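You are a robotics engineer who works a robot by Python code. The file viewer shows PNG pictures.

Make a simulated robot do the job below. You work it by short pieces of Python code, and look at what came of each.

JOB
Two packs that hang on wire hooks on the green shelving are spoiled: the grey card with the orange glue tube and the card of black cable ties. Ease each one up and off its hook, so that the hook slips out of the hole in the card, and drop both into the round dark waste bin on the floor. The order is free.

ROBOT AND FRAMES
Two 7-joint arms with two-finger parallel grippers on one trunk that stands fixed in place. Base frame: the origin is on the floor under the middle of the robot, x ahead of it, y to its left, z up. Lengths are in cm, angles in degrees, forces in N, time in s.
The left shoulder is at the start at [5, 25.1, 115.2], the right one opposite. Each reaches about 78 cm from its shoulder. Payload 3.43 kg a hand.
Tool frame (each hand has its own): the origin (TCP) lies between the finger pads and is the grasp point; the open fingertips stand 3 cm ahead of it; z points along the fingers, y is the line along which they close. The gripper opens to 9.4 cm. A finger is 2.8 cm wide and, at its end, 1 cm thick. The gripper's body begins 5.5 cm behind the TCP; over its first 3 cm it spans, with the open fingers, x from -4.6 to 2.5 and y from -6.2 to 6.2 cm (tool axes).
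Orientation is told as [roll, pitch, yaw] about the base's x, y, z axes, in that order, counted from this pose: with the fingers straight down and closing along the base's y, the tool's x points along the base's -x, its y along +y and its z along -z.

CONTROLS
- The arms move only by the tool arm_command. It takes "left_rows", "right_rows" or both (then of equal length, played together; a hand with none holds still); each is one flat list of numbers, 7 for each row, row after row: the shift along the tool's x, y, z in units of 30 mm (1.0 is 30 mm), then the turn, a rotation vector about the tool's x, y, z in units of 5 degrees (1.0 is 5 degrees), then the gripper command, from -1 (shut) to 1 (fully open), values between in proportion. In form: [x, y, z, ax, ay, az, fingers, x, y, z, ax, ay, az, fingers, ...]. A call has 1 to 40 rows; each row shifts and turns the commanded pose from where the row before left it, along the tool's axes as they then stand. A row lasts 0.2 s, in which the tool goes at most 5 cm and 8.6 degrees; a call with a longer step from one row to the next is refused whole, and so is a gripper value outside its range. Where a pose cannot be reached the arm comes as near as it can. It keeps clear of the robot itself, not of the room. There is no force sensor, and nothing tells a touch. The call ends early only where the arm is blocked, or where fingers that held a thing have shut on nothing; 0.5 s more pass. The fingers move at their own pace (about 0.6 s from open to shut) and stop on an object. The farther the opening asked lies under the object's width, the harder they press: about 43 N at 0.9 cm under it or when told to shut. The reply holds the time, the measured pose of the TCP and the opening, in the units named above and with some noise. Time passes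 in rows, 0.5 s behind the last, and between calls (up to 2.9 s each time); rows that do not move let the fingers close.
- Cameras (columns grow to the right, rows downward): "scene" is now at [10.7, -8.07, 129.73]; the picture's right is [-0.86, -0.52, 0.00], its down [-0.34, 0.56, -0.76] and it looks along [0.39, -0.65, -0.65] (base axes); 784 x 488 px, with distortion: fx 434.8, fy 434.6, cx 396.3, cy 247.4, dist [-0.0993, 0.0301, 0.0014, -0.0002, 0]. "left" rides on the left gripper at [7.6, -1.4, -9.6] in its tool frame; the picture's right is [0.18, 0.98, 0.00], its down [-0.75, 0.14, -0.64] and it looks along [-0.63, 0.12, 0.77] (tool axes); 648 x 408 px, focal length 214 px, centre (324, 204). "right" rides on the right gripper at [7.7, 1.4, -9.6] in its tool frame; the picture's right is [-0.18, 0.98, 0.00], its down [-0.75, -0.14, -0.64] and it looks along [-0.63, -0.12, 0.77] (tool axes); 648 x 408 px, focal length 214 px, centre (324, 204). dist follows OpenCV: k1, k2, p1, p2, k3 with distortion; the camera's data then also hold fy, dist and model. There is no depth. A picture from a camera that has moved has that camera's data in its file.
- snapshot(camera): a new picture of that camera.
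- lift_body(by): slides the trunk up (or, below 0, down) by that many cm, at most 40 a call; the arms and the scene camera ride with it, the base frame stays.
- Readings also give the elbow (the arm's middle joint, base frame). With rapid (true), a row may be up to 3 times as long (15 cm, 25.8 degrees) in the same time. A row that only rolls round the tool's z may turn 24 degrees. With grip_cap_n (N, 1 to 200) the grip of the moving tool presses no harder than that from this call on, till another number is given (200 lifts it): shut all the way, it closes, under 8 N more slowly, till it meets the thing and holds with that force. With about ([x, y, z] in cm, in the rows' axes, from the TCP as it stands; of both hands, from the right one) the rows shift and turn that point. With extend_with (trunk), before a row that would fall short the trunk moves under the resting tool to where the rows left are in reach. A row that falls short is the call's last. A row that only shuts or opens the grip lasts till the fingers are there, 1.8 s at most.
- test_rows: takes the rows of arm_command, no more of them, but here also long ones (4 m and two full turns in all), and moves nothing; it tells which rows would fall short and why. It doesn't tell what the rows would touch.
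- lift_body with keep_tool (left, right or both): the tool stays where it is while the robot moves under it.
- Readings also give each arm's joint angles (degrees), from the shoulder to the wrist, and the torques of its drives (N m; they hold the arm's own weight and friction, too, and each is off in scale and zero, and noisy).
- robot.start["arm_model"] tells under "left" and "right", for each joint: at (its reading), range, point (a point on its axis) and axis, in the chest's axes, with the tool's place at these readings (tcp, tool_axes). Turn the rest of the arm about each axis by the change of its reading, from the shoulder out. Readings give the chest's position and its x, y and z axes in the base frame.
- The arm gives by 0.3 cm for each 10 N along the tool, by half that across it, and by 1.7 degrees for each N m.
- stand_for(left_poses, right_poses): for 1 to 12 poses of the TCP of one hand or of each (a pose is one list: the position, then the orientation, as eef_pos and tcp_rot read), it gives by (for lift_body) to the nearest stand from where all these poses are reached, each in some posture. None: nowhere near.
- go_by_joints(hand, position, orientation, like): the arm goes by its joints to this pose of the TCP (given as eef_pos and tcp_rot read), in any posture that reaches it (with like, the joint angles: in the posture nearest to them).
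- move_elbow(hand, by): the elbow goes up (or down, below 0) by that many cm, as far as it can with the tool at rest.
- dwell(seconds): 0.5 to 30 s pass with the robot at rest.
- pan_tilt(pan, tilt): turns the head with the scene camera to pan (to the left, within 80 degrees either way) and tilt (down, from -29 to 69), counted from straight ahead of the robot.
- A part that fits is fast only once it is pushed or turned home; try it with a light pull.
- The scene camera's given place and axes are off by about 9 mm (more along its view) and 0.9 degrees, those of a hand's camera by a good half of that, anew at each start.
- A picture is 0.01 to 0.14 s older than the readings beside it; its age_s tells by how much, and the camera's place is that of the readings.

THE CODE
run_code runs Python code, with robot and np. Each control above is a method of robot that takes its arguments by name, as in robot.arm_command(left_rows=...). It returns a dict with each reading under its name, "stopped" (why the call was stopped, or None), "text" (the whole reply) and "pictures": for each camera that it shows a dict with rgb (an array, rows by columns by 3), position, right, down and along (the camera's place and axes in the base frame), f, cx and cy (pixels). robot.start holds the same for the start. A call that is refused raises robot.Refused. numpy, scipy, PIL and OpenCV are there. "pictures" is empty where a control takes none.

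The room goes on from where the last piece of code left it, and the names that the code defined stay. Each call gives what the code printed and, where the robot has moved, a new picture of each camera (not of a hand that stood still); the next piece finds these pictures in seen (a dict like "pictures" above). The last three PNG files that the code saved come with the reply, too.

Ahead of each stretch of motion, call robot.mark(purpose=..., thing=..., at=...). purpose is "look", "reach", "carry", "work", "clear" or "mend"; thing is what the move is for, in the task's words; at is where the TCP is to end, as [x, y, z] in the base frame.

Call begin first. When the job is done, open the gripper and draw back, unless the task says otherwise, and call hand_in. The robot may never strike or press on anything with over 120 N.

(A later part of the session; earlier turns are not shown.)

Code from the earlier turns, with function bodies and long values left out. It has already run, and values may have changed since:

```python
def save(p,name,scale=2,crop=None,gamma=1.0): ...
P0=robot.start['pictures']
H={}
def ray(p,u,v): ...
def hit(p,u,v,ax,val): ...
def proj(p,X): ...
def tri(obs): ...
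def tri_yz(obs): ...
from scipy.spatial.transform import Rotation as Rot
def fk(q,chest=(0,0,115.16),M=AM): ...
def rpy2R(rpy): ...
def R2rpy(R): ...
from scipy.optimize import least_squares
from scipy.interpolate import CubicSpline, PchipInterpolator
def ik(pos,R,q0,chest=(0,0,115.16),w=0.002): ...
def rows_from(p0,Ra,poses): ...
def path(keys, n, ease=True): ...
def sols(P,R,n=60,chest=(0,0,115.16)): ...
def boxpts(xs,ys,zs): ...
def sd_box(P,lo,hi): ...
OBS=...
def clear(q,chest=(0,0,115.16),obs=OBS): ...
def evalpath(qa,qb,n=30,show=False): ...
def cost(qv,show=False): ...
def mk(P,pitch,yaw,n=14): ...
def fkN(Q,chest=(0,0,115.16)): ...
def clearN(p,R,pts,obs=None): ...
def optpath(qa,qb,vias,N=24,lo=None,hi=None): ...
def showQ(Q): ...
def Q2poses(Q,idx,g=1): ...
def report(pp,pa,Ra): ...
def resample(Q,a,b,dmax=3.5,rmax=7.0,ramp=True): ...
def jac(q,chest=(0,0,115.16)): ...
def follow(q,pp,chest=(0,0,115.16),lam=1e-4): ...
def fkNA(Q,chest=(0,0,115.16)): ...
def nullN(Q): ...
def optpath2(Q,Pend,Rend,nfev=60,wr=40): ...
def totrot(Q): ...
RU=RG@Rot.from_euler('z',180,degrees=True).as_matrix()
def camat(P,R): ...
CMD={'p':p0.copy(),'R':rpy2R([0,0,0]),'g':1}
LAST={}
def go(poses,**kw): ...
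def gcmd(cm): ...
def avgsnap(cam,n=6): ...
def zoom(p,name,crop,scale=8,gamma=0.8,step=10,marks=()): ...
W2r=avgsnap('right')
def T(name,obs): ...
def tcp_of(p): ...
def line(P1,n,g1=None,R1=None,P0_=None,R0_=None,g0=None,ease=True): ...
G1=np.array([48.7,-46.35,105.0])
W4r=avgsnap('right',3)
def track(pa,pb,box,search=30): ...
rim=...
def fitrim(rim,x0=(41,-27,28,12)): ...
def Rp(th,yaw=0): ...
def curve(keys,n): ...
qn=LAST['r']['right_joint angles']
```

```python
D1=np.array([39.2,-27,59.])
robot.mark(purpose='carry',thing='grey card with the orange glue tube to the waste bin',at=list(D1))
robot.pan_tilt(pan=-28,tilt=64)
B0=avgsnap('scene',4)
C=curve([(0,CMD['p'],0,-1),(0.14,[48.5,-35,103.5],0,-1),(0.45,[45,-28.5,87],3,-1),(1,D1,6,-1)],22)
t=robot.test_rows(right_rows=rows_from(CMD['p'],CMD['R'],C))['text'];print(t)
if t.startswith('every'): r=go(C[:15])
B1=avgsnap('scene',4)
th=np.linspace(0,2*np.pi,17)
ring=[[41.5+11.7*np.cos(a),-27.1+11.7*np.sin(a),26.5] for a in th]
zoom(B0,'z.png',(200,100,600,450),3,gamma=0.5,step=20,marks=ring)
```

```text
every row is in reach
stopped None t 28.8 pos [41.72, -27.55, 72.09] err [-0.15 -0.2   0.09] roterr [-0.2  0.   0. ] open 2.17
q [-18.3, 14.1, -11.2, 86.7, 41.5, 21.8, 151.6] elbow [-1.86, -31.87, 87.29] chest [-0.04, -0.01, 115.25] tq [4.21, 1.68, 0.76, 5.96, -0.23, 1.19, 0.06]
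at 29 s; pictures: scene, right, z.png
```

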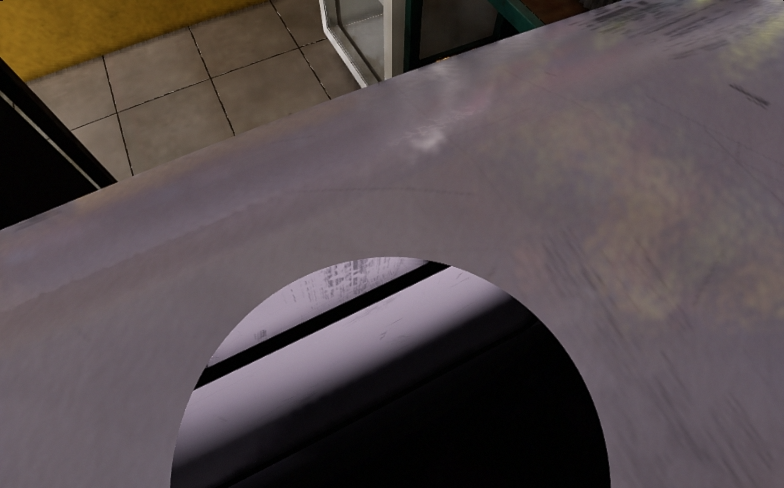

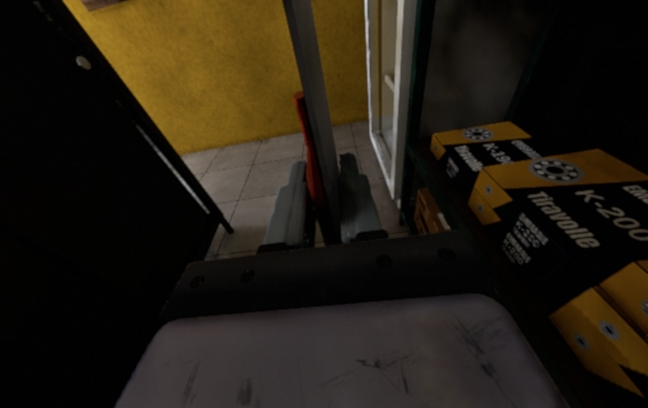

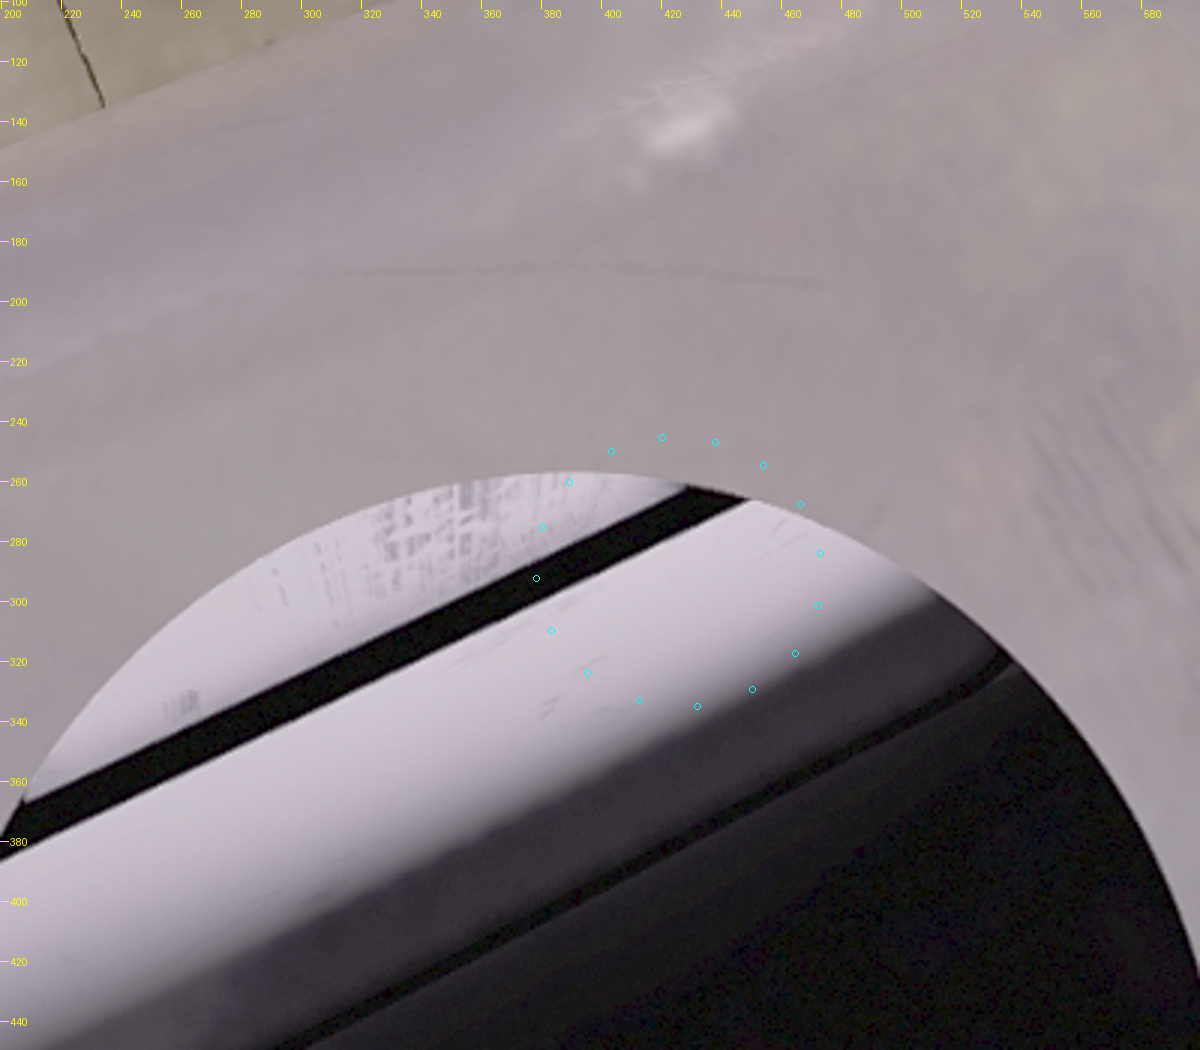

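```python
t=robot.test_rows(right_rows=rows_from(CMD['p'],CMD['R'],C[15:]))['text'];print(t)
if t.startswith('every'): r=go(C[15:])
robot.pan_tilt(pan=-10,tilt=49)
B1=avgsnap('scene',5);BL=avgsnap('left',5)
Rc=CMD['R']@RU.T
corn=[CMD['p']+Rc@(np.array(c)-G1) for c in [(45.4,-46.9,94.6),(56.25,-46.9,94.6),(56.25,-46.9,120.25),(45.4,-46.9,120.25)]]
print(np.array(corn),r['left_eef_pos'])
zoom(B1,'z.png',(380,250,700,488),4,gamma=0.5,step=20,marks=ring+corn)
zoom(BL,'z2.png',(0,0,260,130),4,gamma=0.5,step=20,marks=ring+corn)
```

```text
every row is in reach
stopped None t 30.7 pos [39.27, -27.05, 59.17] err [ 0.07 -0.05  0.17] roterr [ 0.1  0.1 -0.2] open 2.17
q [-1.9, 11.5, -27.2, 40.7, 35.2, 50.5, 169.5] elbow [5.57, -30.17, 85.58] chest [-0.03, -0.02, 115.25] tq [5.17, 2.53, 0.59, 4.38, -0.04, 1.3, 0.04]
[[ 34.83 -27.55  49.  ]
 [ 45.62 -27.55  47.87]
 [ 48.3  -27.55  73.38]
 [ 37.51 -27.55  74.51]] [48.63, 36.25, 118.45]
at 32 s; pictures: scene, right, z.png, z2.png
```

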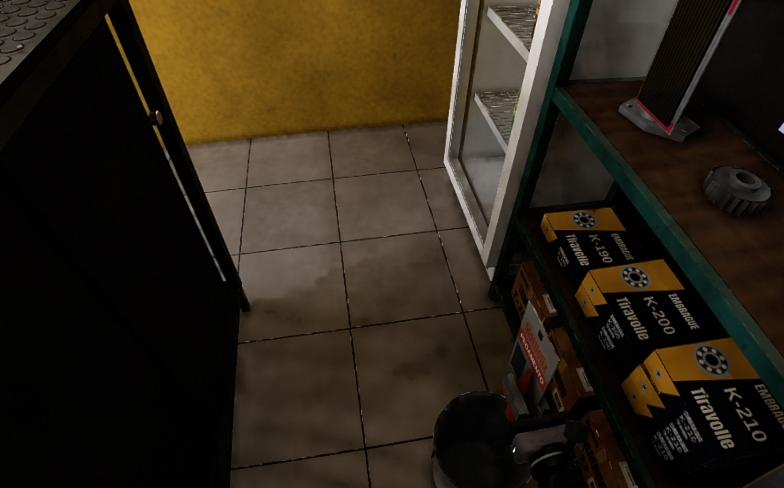

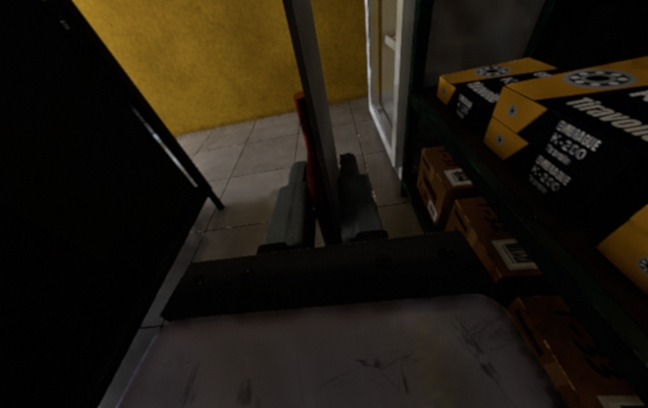

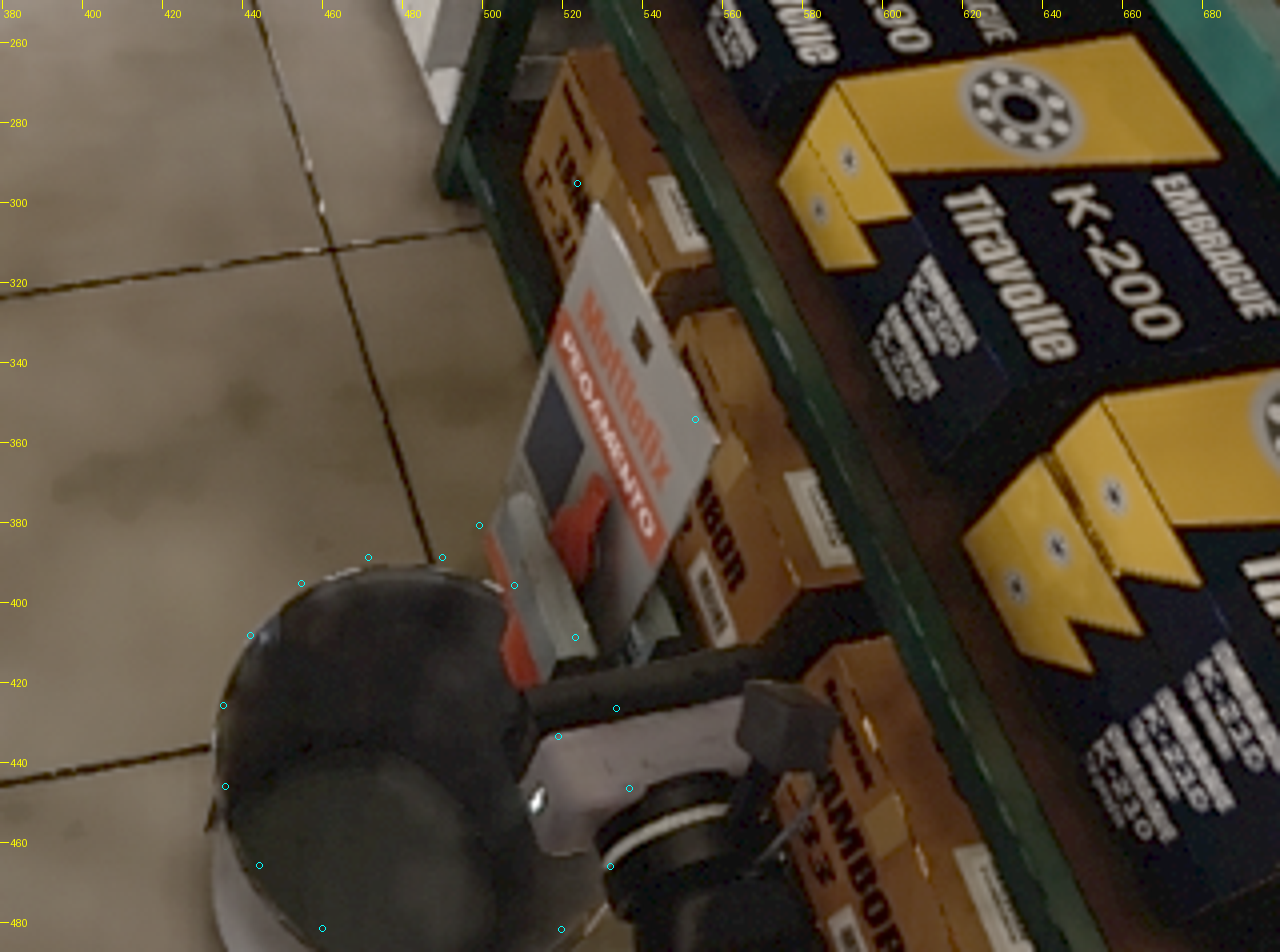

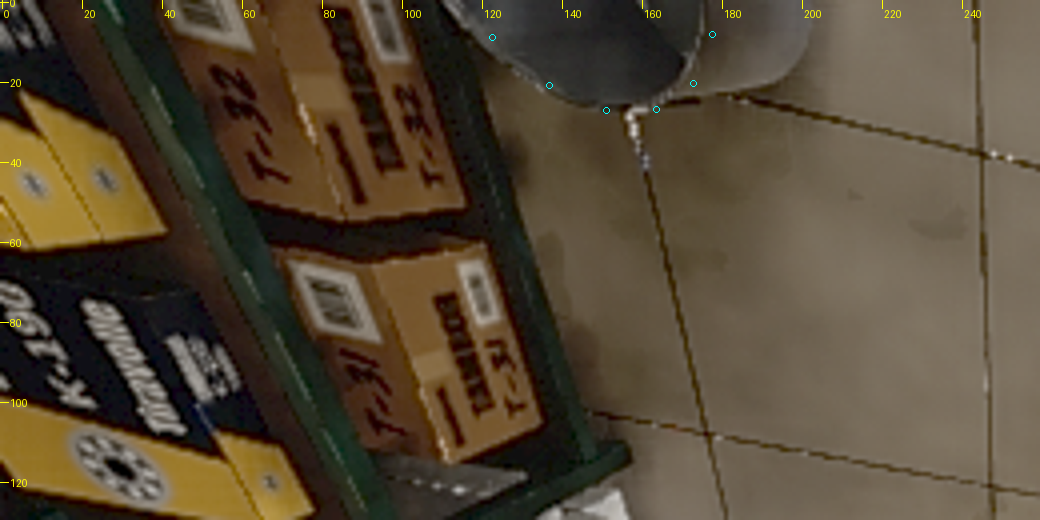

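```python
robot.mark(purpose='clear',thing='grey card with the orange glue tube: drop it into the waste bin',at=list(D1))
r=go([(CMD['p'],CMD['R'],gcmd(7))]*2)
B2=avgsnap('scene',5)
zoom(B2,'z.png',(400,340,620,488),5,gamma=0.5,step=20,marks=ring)
```

```text
stopped None t 33.3 pos [39.17, -26.99, 59.18] err [-0.03  0.01  0.18] roterr [ 0.1  0.1 -0. ] open 7.01
q [-2.0, 11.5, -27.2, 40.8, 35.2, 50.4, 169.4] elbow [5.94, -30.23, 85.98] chest [-0.04, -0.02, 115.25] tq [5.35, 1.72, 0.22, 3.99, -0.16, 1.28, 0.07]
at 33 s; pictures: scene, right, z.png
```

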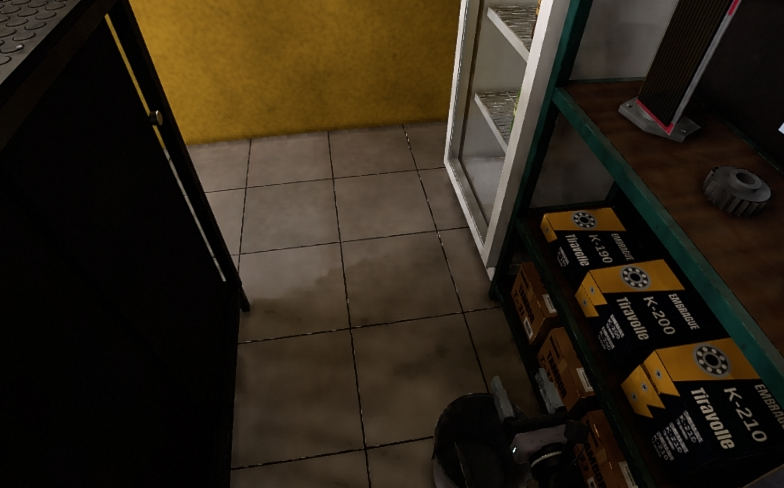

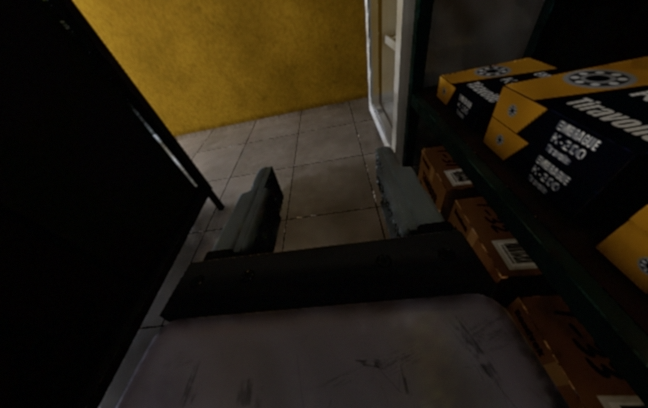

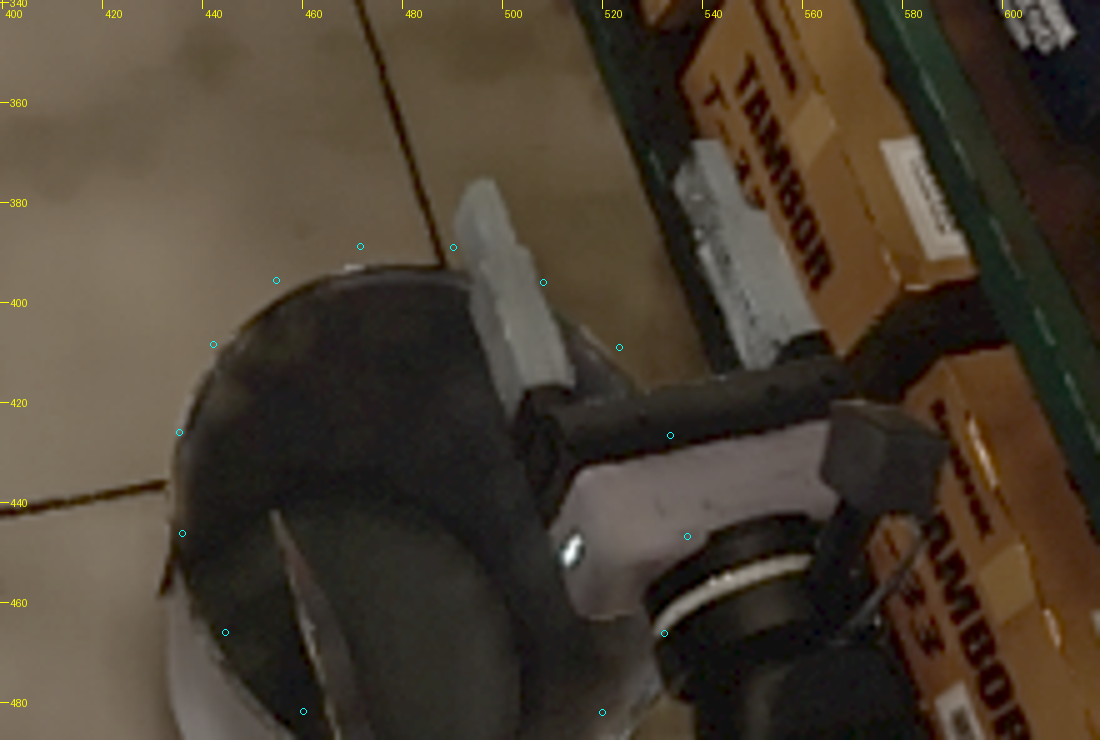

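```python
PRE2=np.array([51.5,-46.2,105.])
g7=gcmd(7)
U=curve([(0,CMD['p'],6,g7),(0.45,[45,-28.5,86],3,g7),(0.75,[48.5,-36,101],0,g7),(1,PRE2,0,g7)],22)
F=follow(LAST['r']['right_joint angles'],U);c=[clear(f[:7]) for f in F]
print(F[::3].round(0),{k:round(float(min(x[k] for x in c)),1) for k in OBS})
t=robot.test_rows(right_rows=rows_from(CMD['p'],CMD['R'],U))['text'];print(t)
if t.startswith('every') and min(min(x.values()) for x in c)>2.5:
    robot.mark(purpose='reach',thing='card of black cable ties',at=[60.6,-46.2,105])
    r=go(U)
    B3=avgsnap('scene',5)
    zoom(B3,'z.png',(400,340,620,488),5,gamma=0.5,step=20,marks=ring)
    robot.pan_tilt(pan=-42,tilt=24)
    V1r=avgsnap('right');V1s=avgsnap('scene',8)
    zoom(V1r,'w3r.png',(230,0,430,260),4,gamma=0.6)
    zoom(V1s,'z2.png',(355,143,395,175),28,step=5)
```

```text
[[ -4.  13. -26.  46.  36.  48. 167.   0.]
 [-13.  15. -19.  70.  40.  34. 158.   0.]
 [-20.  13.  -8.  94.  45.  15. 147.   0.]
 [-19.  -0.   6. 113.  43.  -9. 140.   0.]
 [ -8.  -5.  18. 125.  36. -33. 146.   0.]
 [  3.   3.  26. 124.  38. -45. 152.   0.]
 [  9.  12.  30. 118.  45. -48. 153.   0.]
 [ 11.  17.  32. 112.  50. -48. 151.   0.]] {'upper': 4.0, 'lower': 9.6, 'cards': 3.6, 'hook1': 7.3, 'hook2': 14.1, 'sil': 8.2, 'silhook': 10.9, 'sil2': 40.9}
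every row is in reach
stopped None t 38.2 pos [51.6, -46.18, 105.12] err [0.1  0.02 0.12] roterr [-0.2  0.2  0.2] open 7.01
q [13.5, 14.8, 33.7, 111.5, 50.1, -50.6, 147.9] elbow [12.9, -34.01, 88.09] chest [-0.04, -0.02, 115.26] tq [10.65, 7.55, 0.12, 5.38, 0.43, 1.14, 0.07]
at 40 s; pictures: scene, right, z.png, w3r.png, z2.png
```

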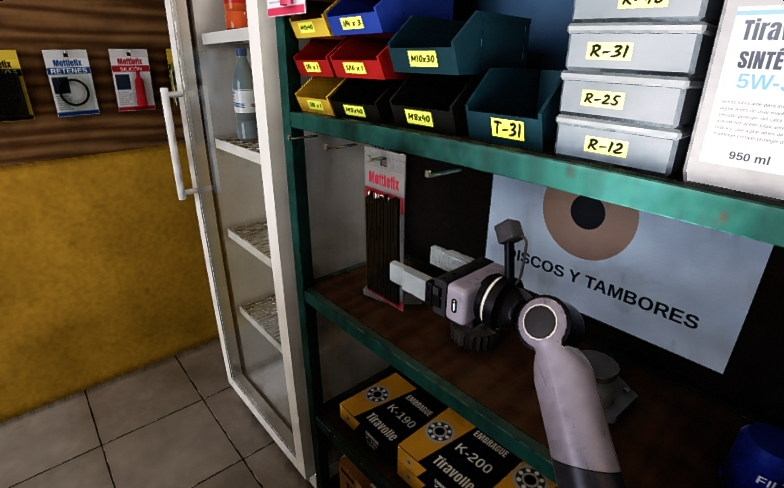

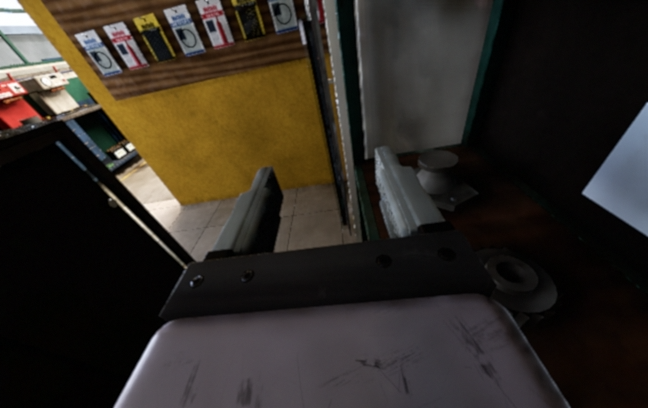

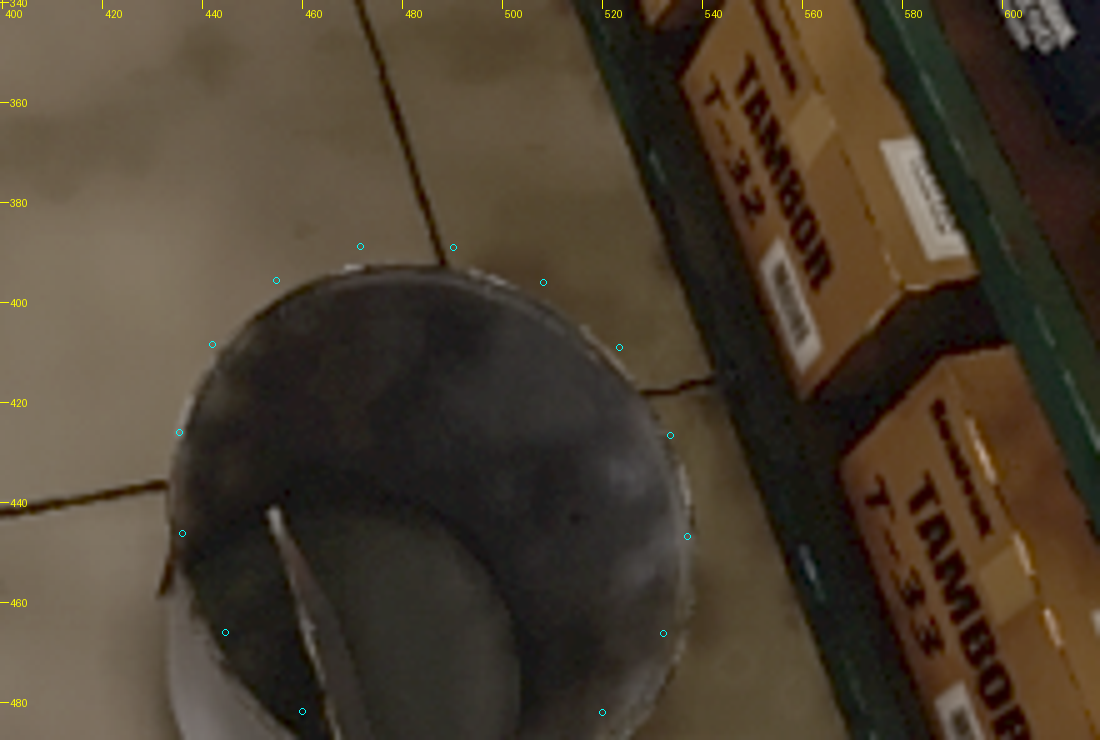

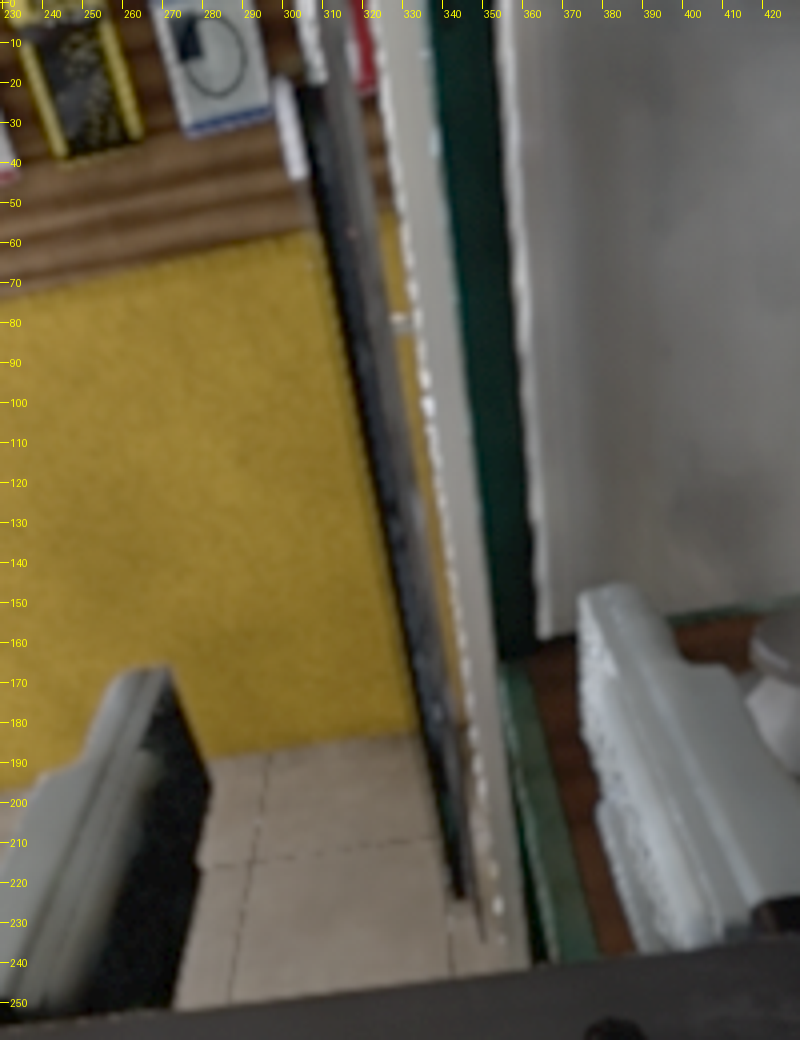

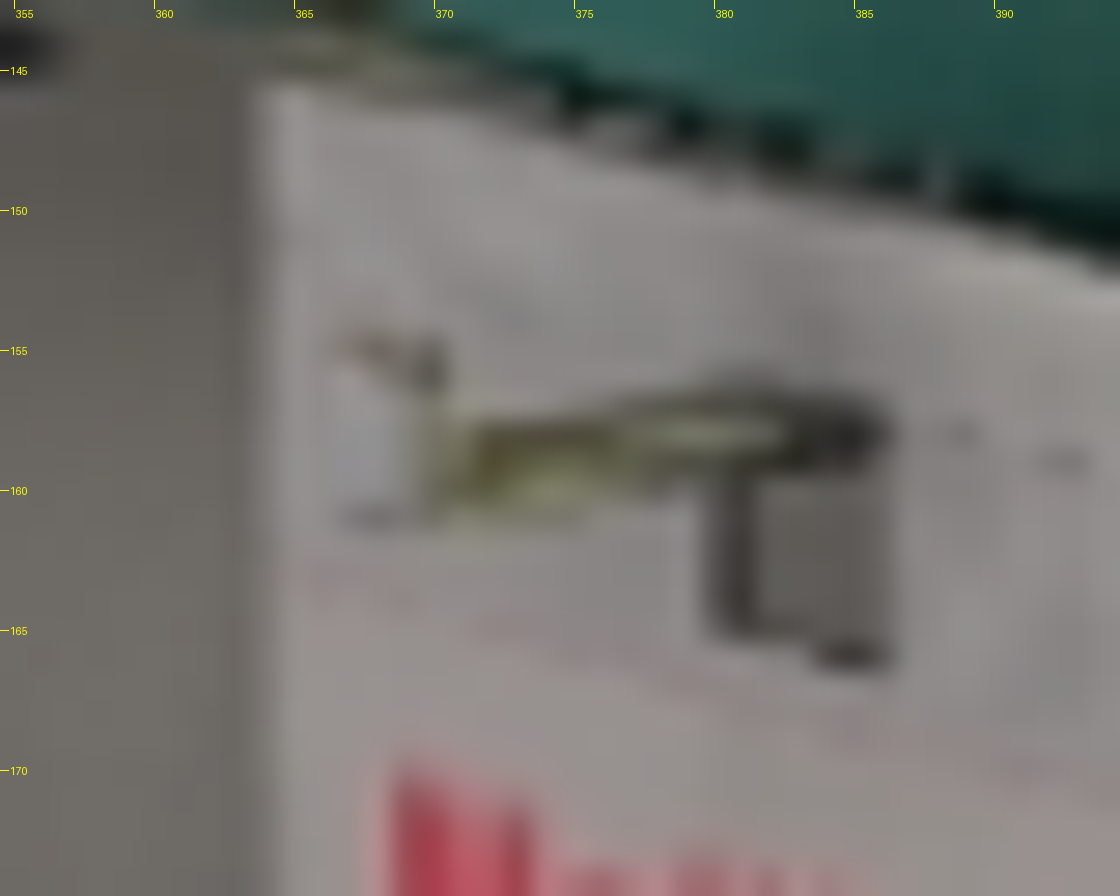

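```python
print(tcp_of(V1r)[0]);xt=tcp_of(V1r)[0][0]+3
print('fingers',hit(V1r,271,166,0,xt),hit(V1r,374.5,147.5,0,xt))
for u,v in [(317,10),(326.5,80),(338.5,160),(350.5,234)]: print('card back edge',hit(V1r,u,v,0,57.3))
for u,v in [(303,22),(314,90),(327.5,160),(341.5,224)]: print('ties front',hit(V1r,u,v,0,58.5),hit(V1r,u,v,0,65))
for n,u,v in [('hole TL',379.8,156),('hole TR',386.3,157.2),('hole BL',379.8,165.3),('hole BR',386.3,166.6),('TL',363.7,145.5),('TR',405.7,154.5),('BR',403.3,310.5)]: print(n,hit(V1s,u,v,1,-46.8))
xh=hit(V1s,383,156.6,1,-46.8)[0]
for n,u,v in [('tip top',367.8,155.3),('tip bot',367.8,161.4)]: print(n,hit(V1s,u,v,0,xh))
zoom(V1s,'z3.png',(340,130,560,340),5,step=20)
zoom(W4r,'z.png',(250,60,420,260),5,gamma=0.6)
```

```text
[ 51.89 -46.48 105.17]
fingers [ 54.89 -42.87 106.14] [ 54.89 -49.88 106.24]
card back edge [ 57.3  -47.51 113.42]
card back edge [ 57.3  -47.44 110.13]
card back edge [ 57.3  -47.42 104.44]
card back edge [ 57.3  -47.47  95.54]
ties front [ 58.5  -46.57 113.11] [ 65.   -46.09 113.2 ]
ties front [ 58.5  -46.45 109.47] [ 65.   -45.92 108.13]
ties front [ 58.5  -46.46 103.95] [ 65.   -45.93 100.43]
ties front [ 58.5  -46.64  95.98] [ 65.   -46.18  89.32]
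hole TL [ 61.56 -46.8  119.24]
hole TR [ 60.13 -46.8  119.3 ]
hole BL [ 61.59 -46.8  117.87]
hole BR [ 60.14 -46.8  117.93]
TL [ 65.29 -46.8  120.23]
TR [ 56.11 -46.8  120.32]
BR [ 56.35 -46.8   95.62]
tip top [ 60.85 -44.05 119.85]
tip bot [ 60.85 -44.02 118.99]
at 40 s; pictures: z3.png, z.png
```

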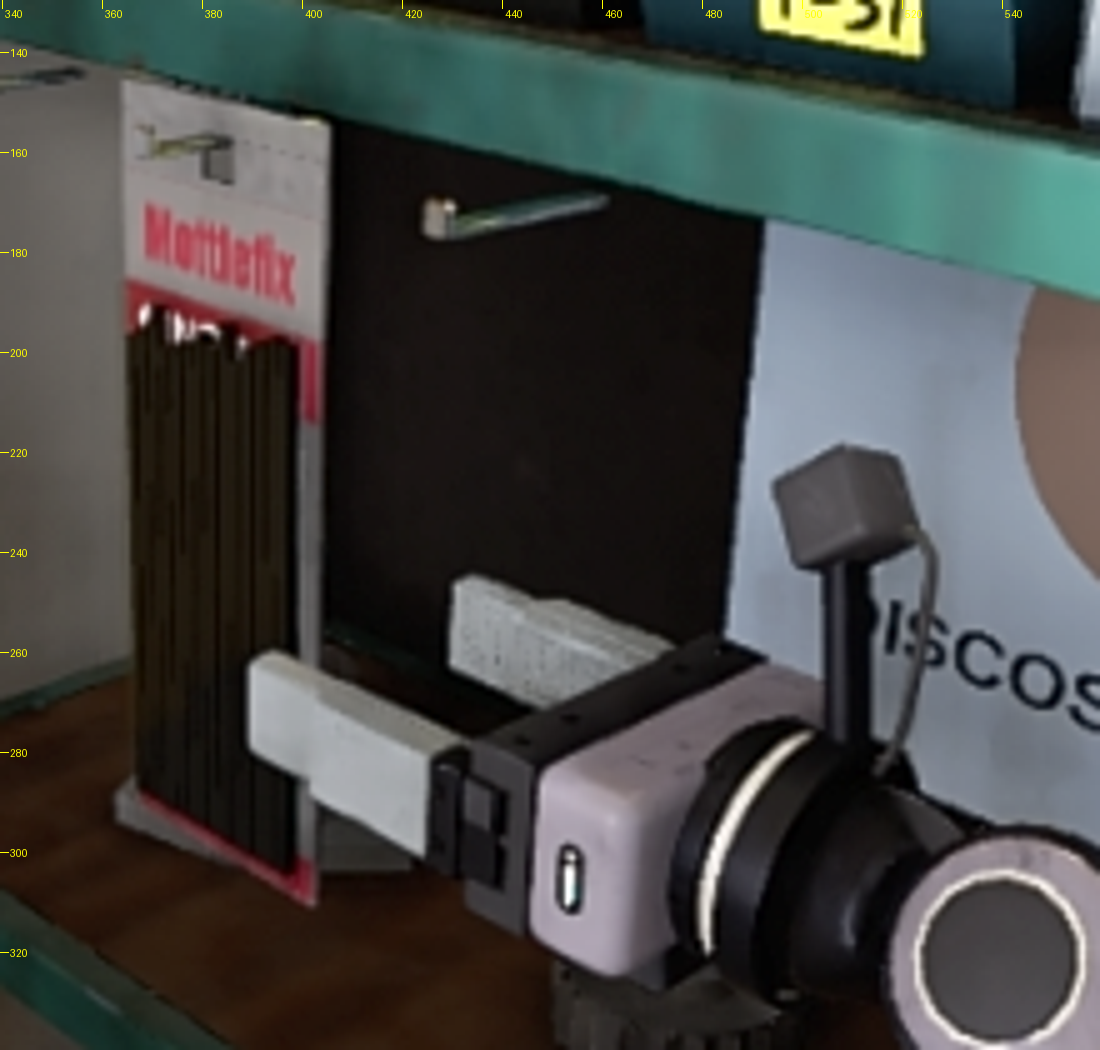

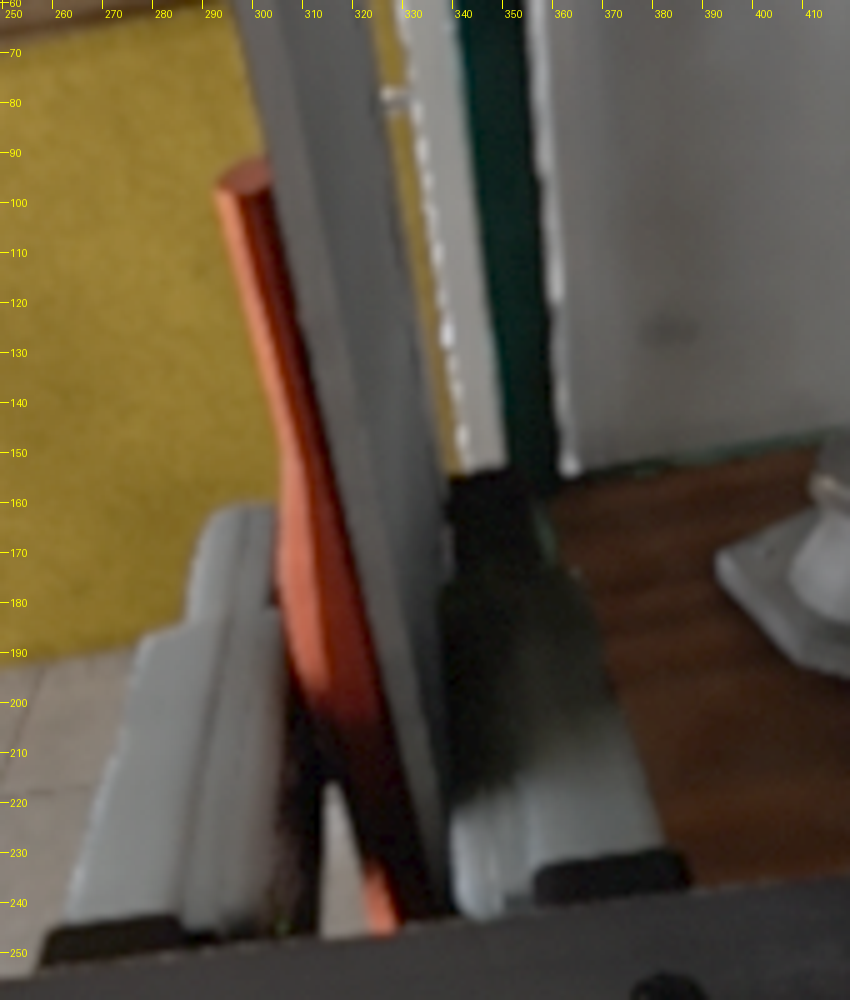

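```python
G2=np.array([60.6,-46.85,105.0])
robot.mark(purpose='reach',thing='card of black cable ties',at=list(G2))
r=go(line(G2,6,g1=gcmd(3.6),R1=RU)+[(G2,RU,-1)]*2,grip_cap_n=20)
V2r=avgsnap('right',3);V2s=avgsnap('scene',8)
zoom(V2s,'z2.png',(355,143,395,175),28,step=5)
zoom(V2s,'z3.png',(340,130,560,340),4,step=20)
def tie_shift(p):
    d,m=track(V1s,p,(367,169,402,204));X=hit(V1s,384,186,1,-46.8);print(d,m,hit(V1s,384+d[0],186+d[1],0,X[0])-X)
tie_shift(V2s)
```

```text
stopped None t 43.2 pos [60.65, -46.95, 105.18] err [ 0.05 -0.1   0.18] roterr [-0.1 -0.3  0.1] open 1.48
q [27.4, 16.8, 25.7, 91.4, 48.0, -42.9, 143.0] elbow [19.64, -34.87, 91.02] chest [-0.04, -0.02, 115.25] tq [15.08, 7.5, -0.16, 5.68, 0.4, 1.04, 0.06]
[0.12 0.  ] 0.9884951114654541 [ 0.   -0.02 -0.  ]
at 43 s; pictures: scene, right, z2.png, z3.png
```

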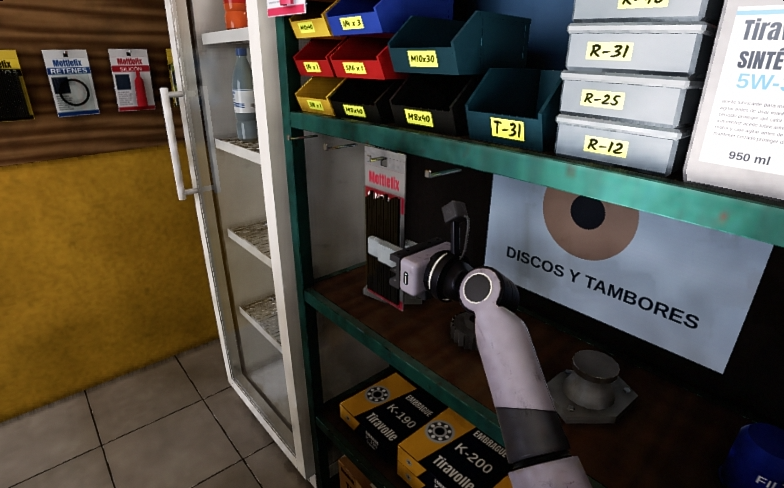

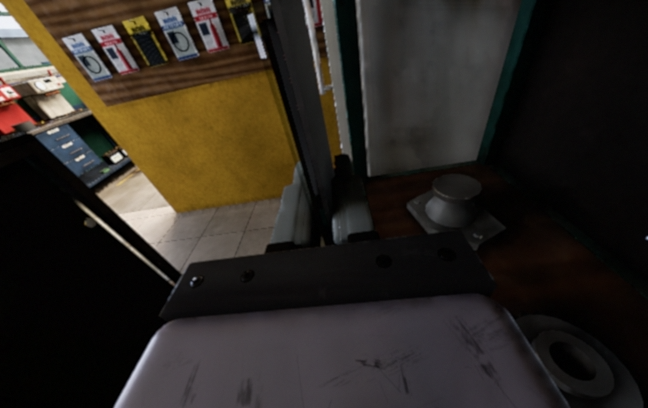

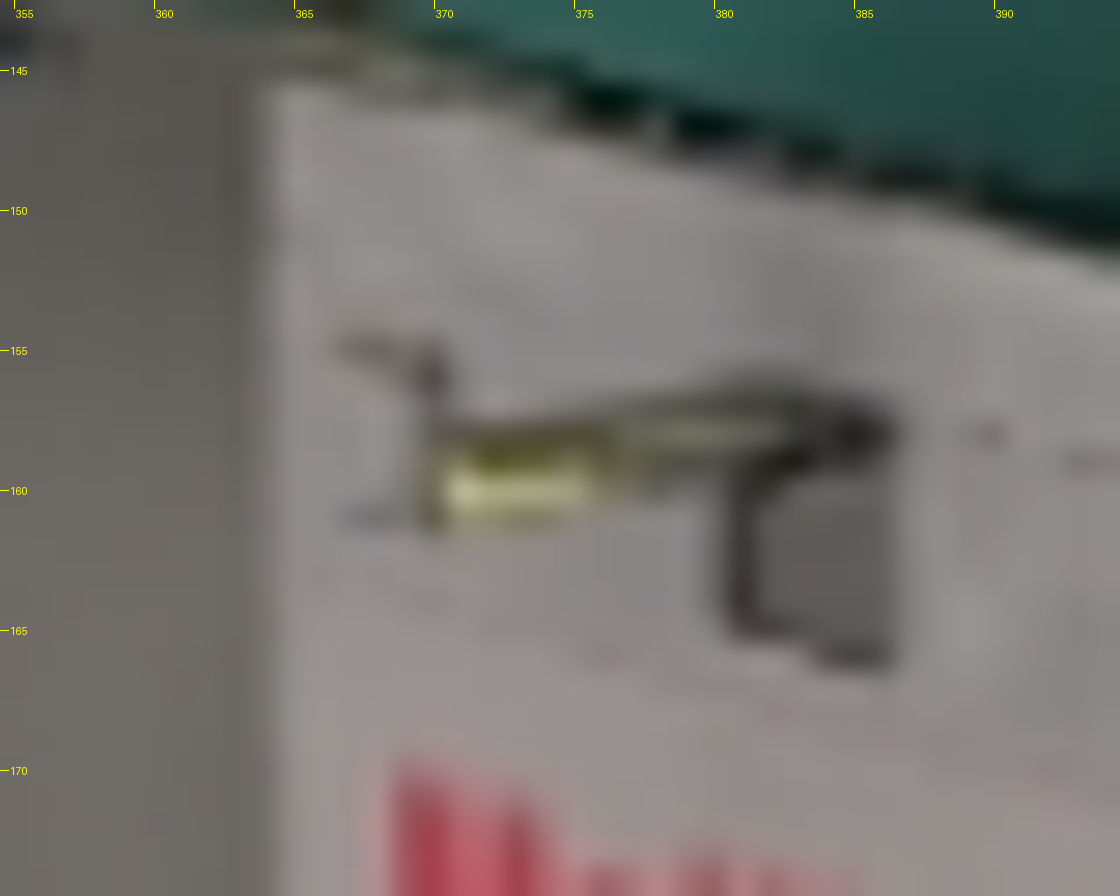

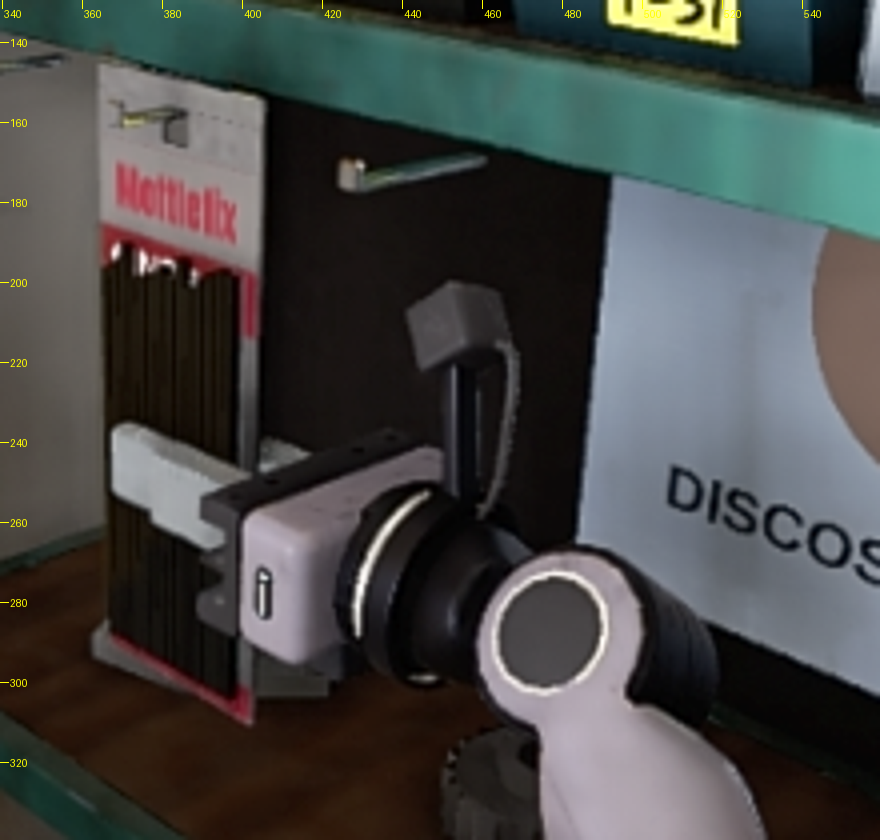

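```python
robot.mark(purpose='work',thing='card of black cable ties: ease it up and off its hook',at=list(G2+[0,4,0.95]))
r=go([(G2+[0,dy,dz],RU,-1) for dy,dz in [(0,0.2),(0.1,0.5),(0.5,0.72),(1.1,0.85),(1.6,0.92),(1.85,0.93)]])
V3s=avgsnap('scene',8)
zoom(V3s,'z2.png',(355,143,395,175),28,step=5)
tie_shift(V3s)
```

```text
stopped None t 44.7 pos [60.67, -45.16, 105.96] err [ 0.07 -0.16  0.03] roterr [-0.  -0.1 -0.1] open 1.48
q [28.0, 14.5, 24.9, 94.3, 43.5, -44.2, 146.0] elbow [19.95, -33.25, 90.87] chest [-0.03, -0.02, 115.25] tq [15.14, 6.28, -0.13, 5.94, 0.44, 1.32, 0.03]
[-9.25 -3.75] 0.9667277336120605 [0.   1.73 0.89]
at 45 s; pictures: scene, right, z2.png
```

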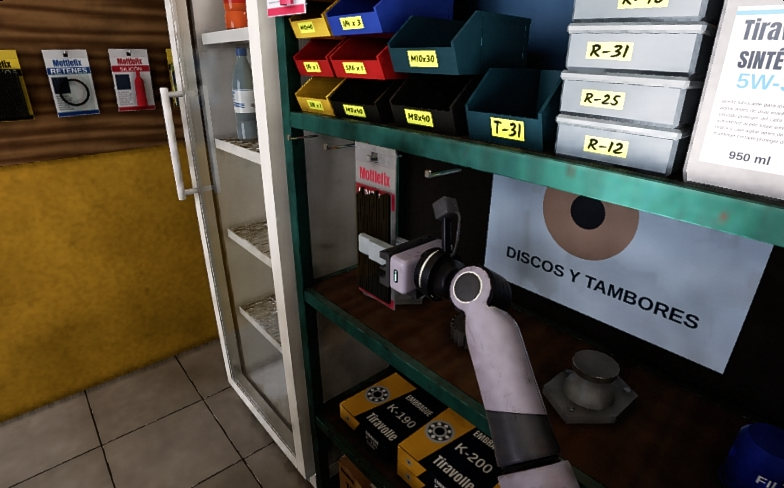

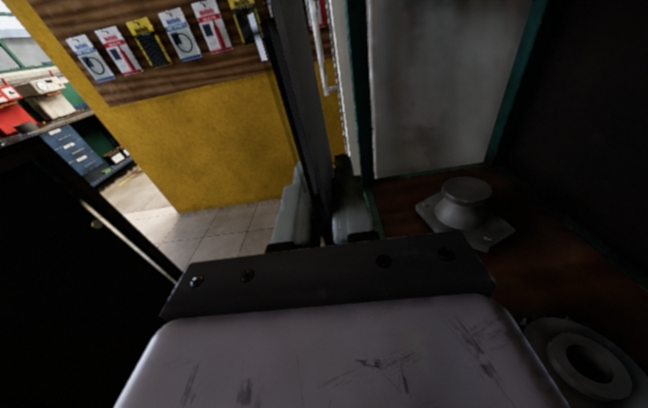

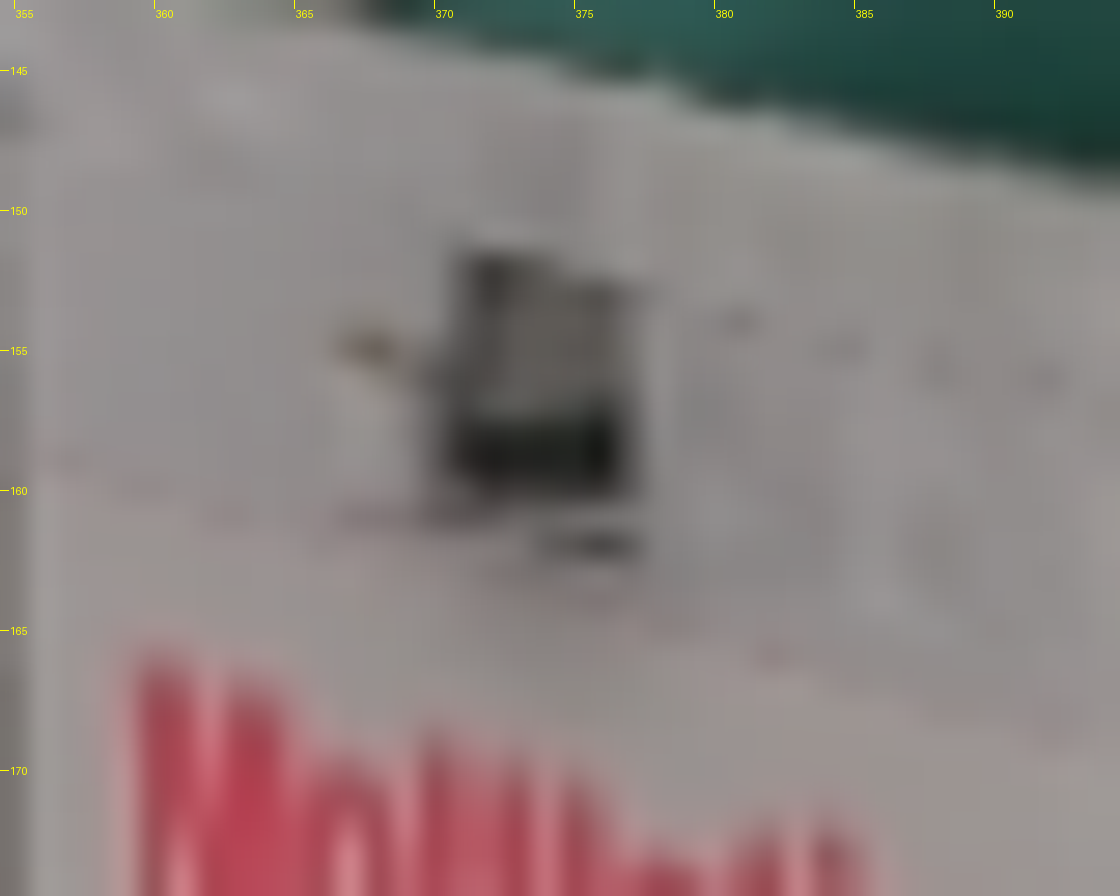

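```python
r=go([(G2+[0,dy,0.93],RU,-1) for dy in (2.1,2.5,2.9,3.3,3.7,4.1)])
V4s=avgsnap('scene',5)
zoom(V4s,'z2.png',(340,138,395,180),20,step=5)
tie_shift(V4s)
rim2=[(B3,[(433,440),(436,420),(448,404),(470,393),(495,394.5),(515,405),(530,423),(537.5,448),(535,472),(442,472)])]
rim1=[(B1,[(433,438),(436,418),(448,401.5),(470,391),(495,392.5),(441,468)])]
for rr in (rim1,rim2):
    s=least_squares(lambda x:[np.linalg.norm(hit(p,u,v,2,26.5)[:2]-x[:2])-11.8 for p,L in rr for u,v in L],[41,-27]);print(s.x)
for z in (1,10,20): print(z,hit(B3,454.5,442,2,z),hit(B3,466,487,2,z),hit(B3,474,487,2,z))
```

```text
stopped None t 46.4 pos [60.64, -42.86, 106.1] err [ 0.04 -0.11  0.17] roterr [-0.1 -0.3  0.1] open 1.48
q [27.7, 11.2, 23.9, 97.1, 39.2, -44.6, 148.0] elbow [20.14, -31.57, 90.35] chest [-0.03, -0.03, 115.25] tq [14.88, 5.06, -0.27, 5.91, 0.33, 1.09, 0.11]
[-21.5   -1.38] 0.955878496170044 [0.   3.94 0.96]
[ 40.94 -26.57]
[ 40.36 -26.62]
1 [ 48.47 -24.32   1.  ] [ 36.37 -24.38   1.  ] [ 35.96 -26.5    1.  ]
10 [ 46.06 -22.71  10.  ] [ 34.81 -22.77  10.  ] [ 34.43 -24.73  10.  ]
20 [ 43.38 -20.92  20.  ] [ 33.08 -20.97  20.  ] [ 32.74 -22.77  20.  ]
at 46 s; pictures: scene, right, z2.png
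```

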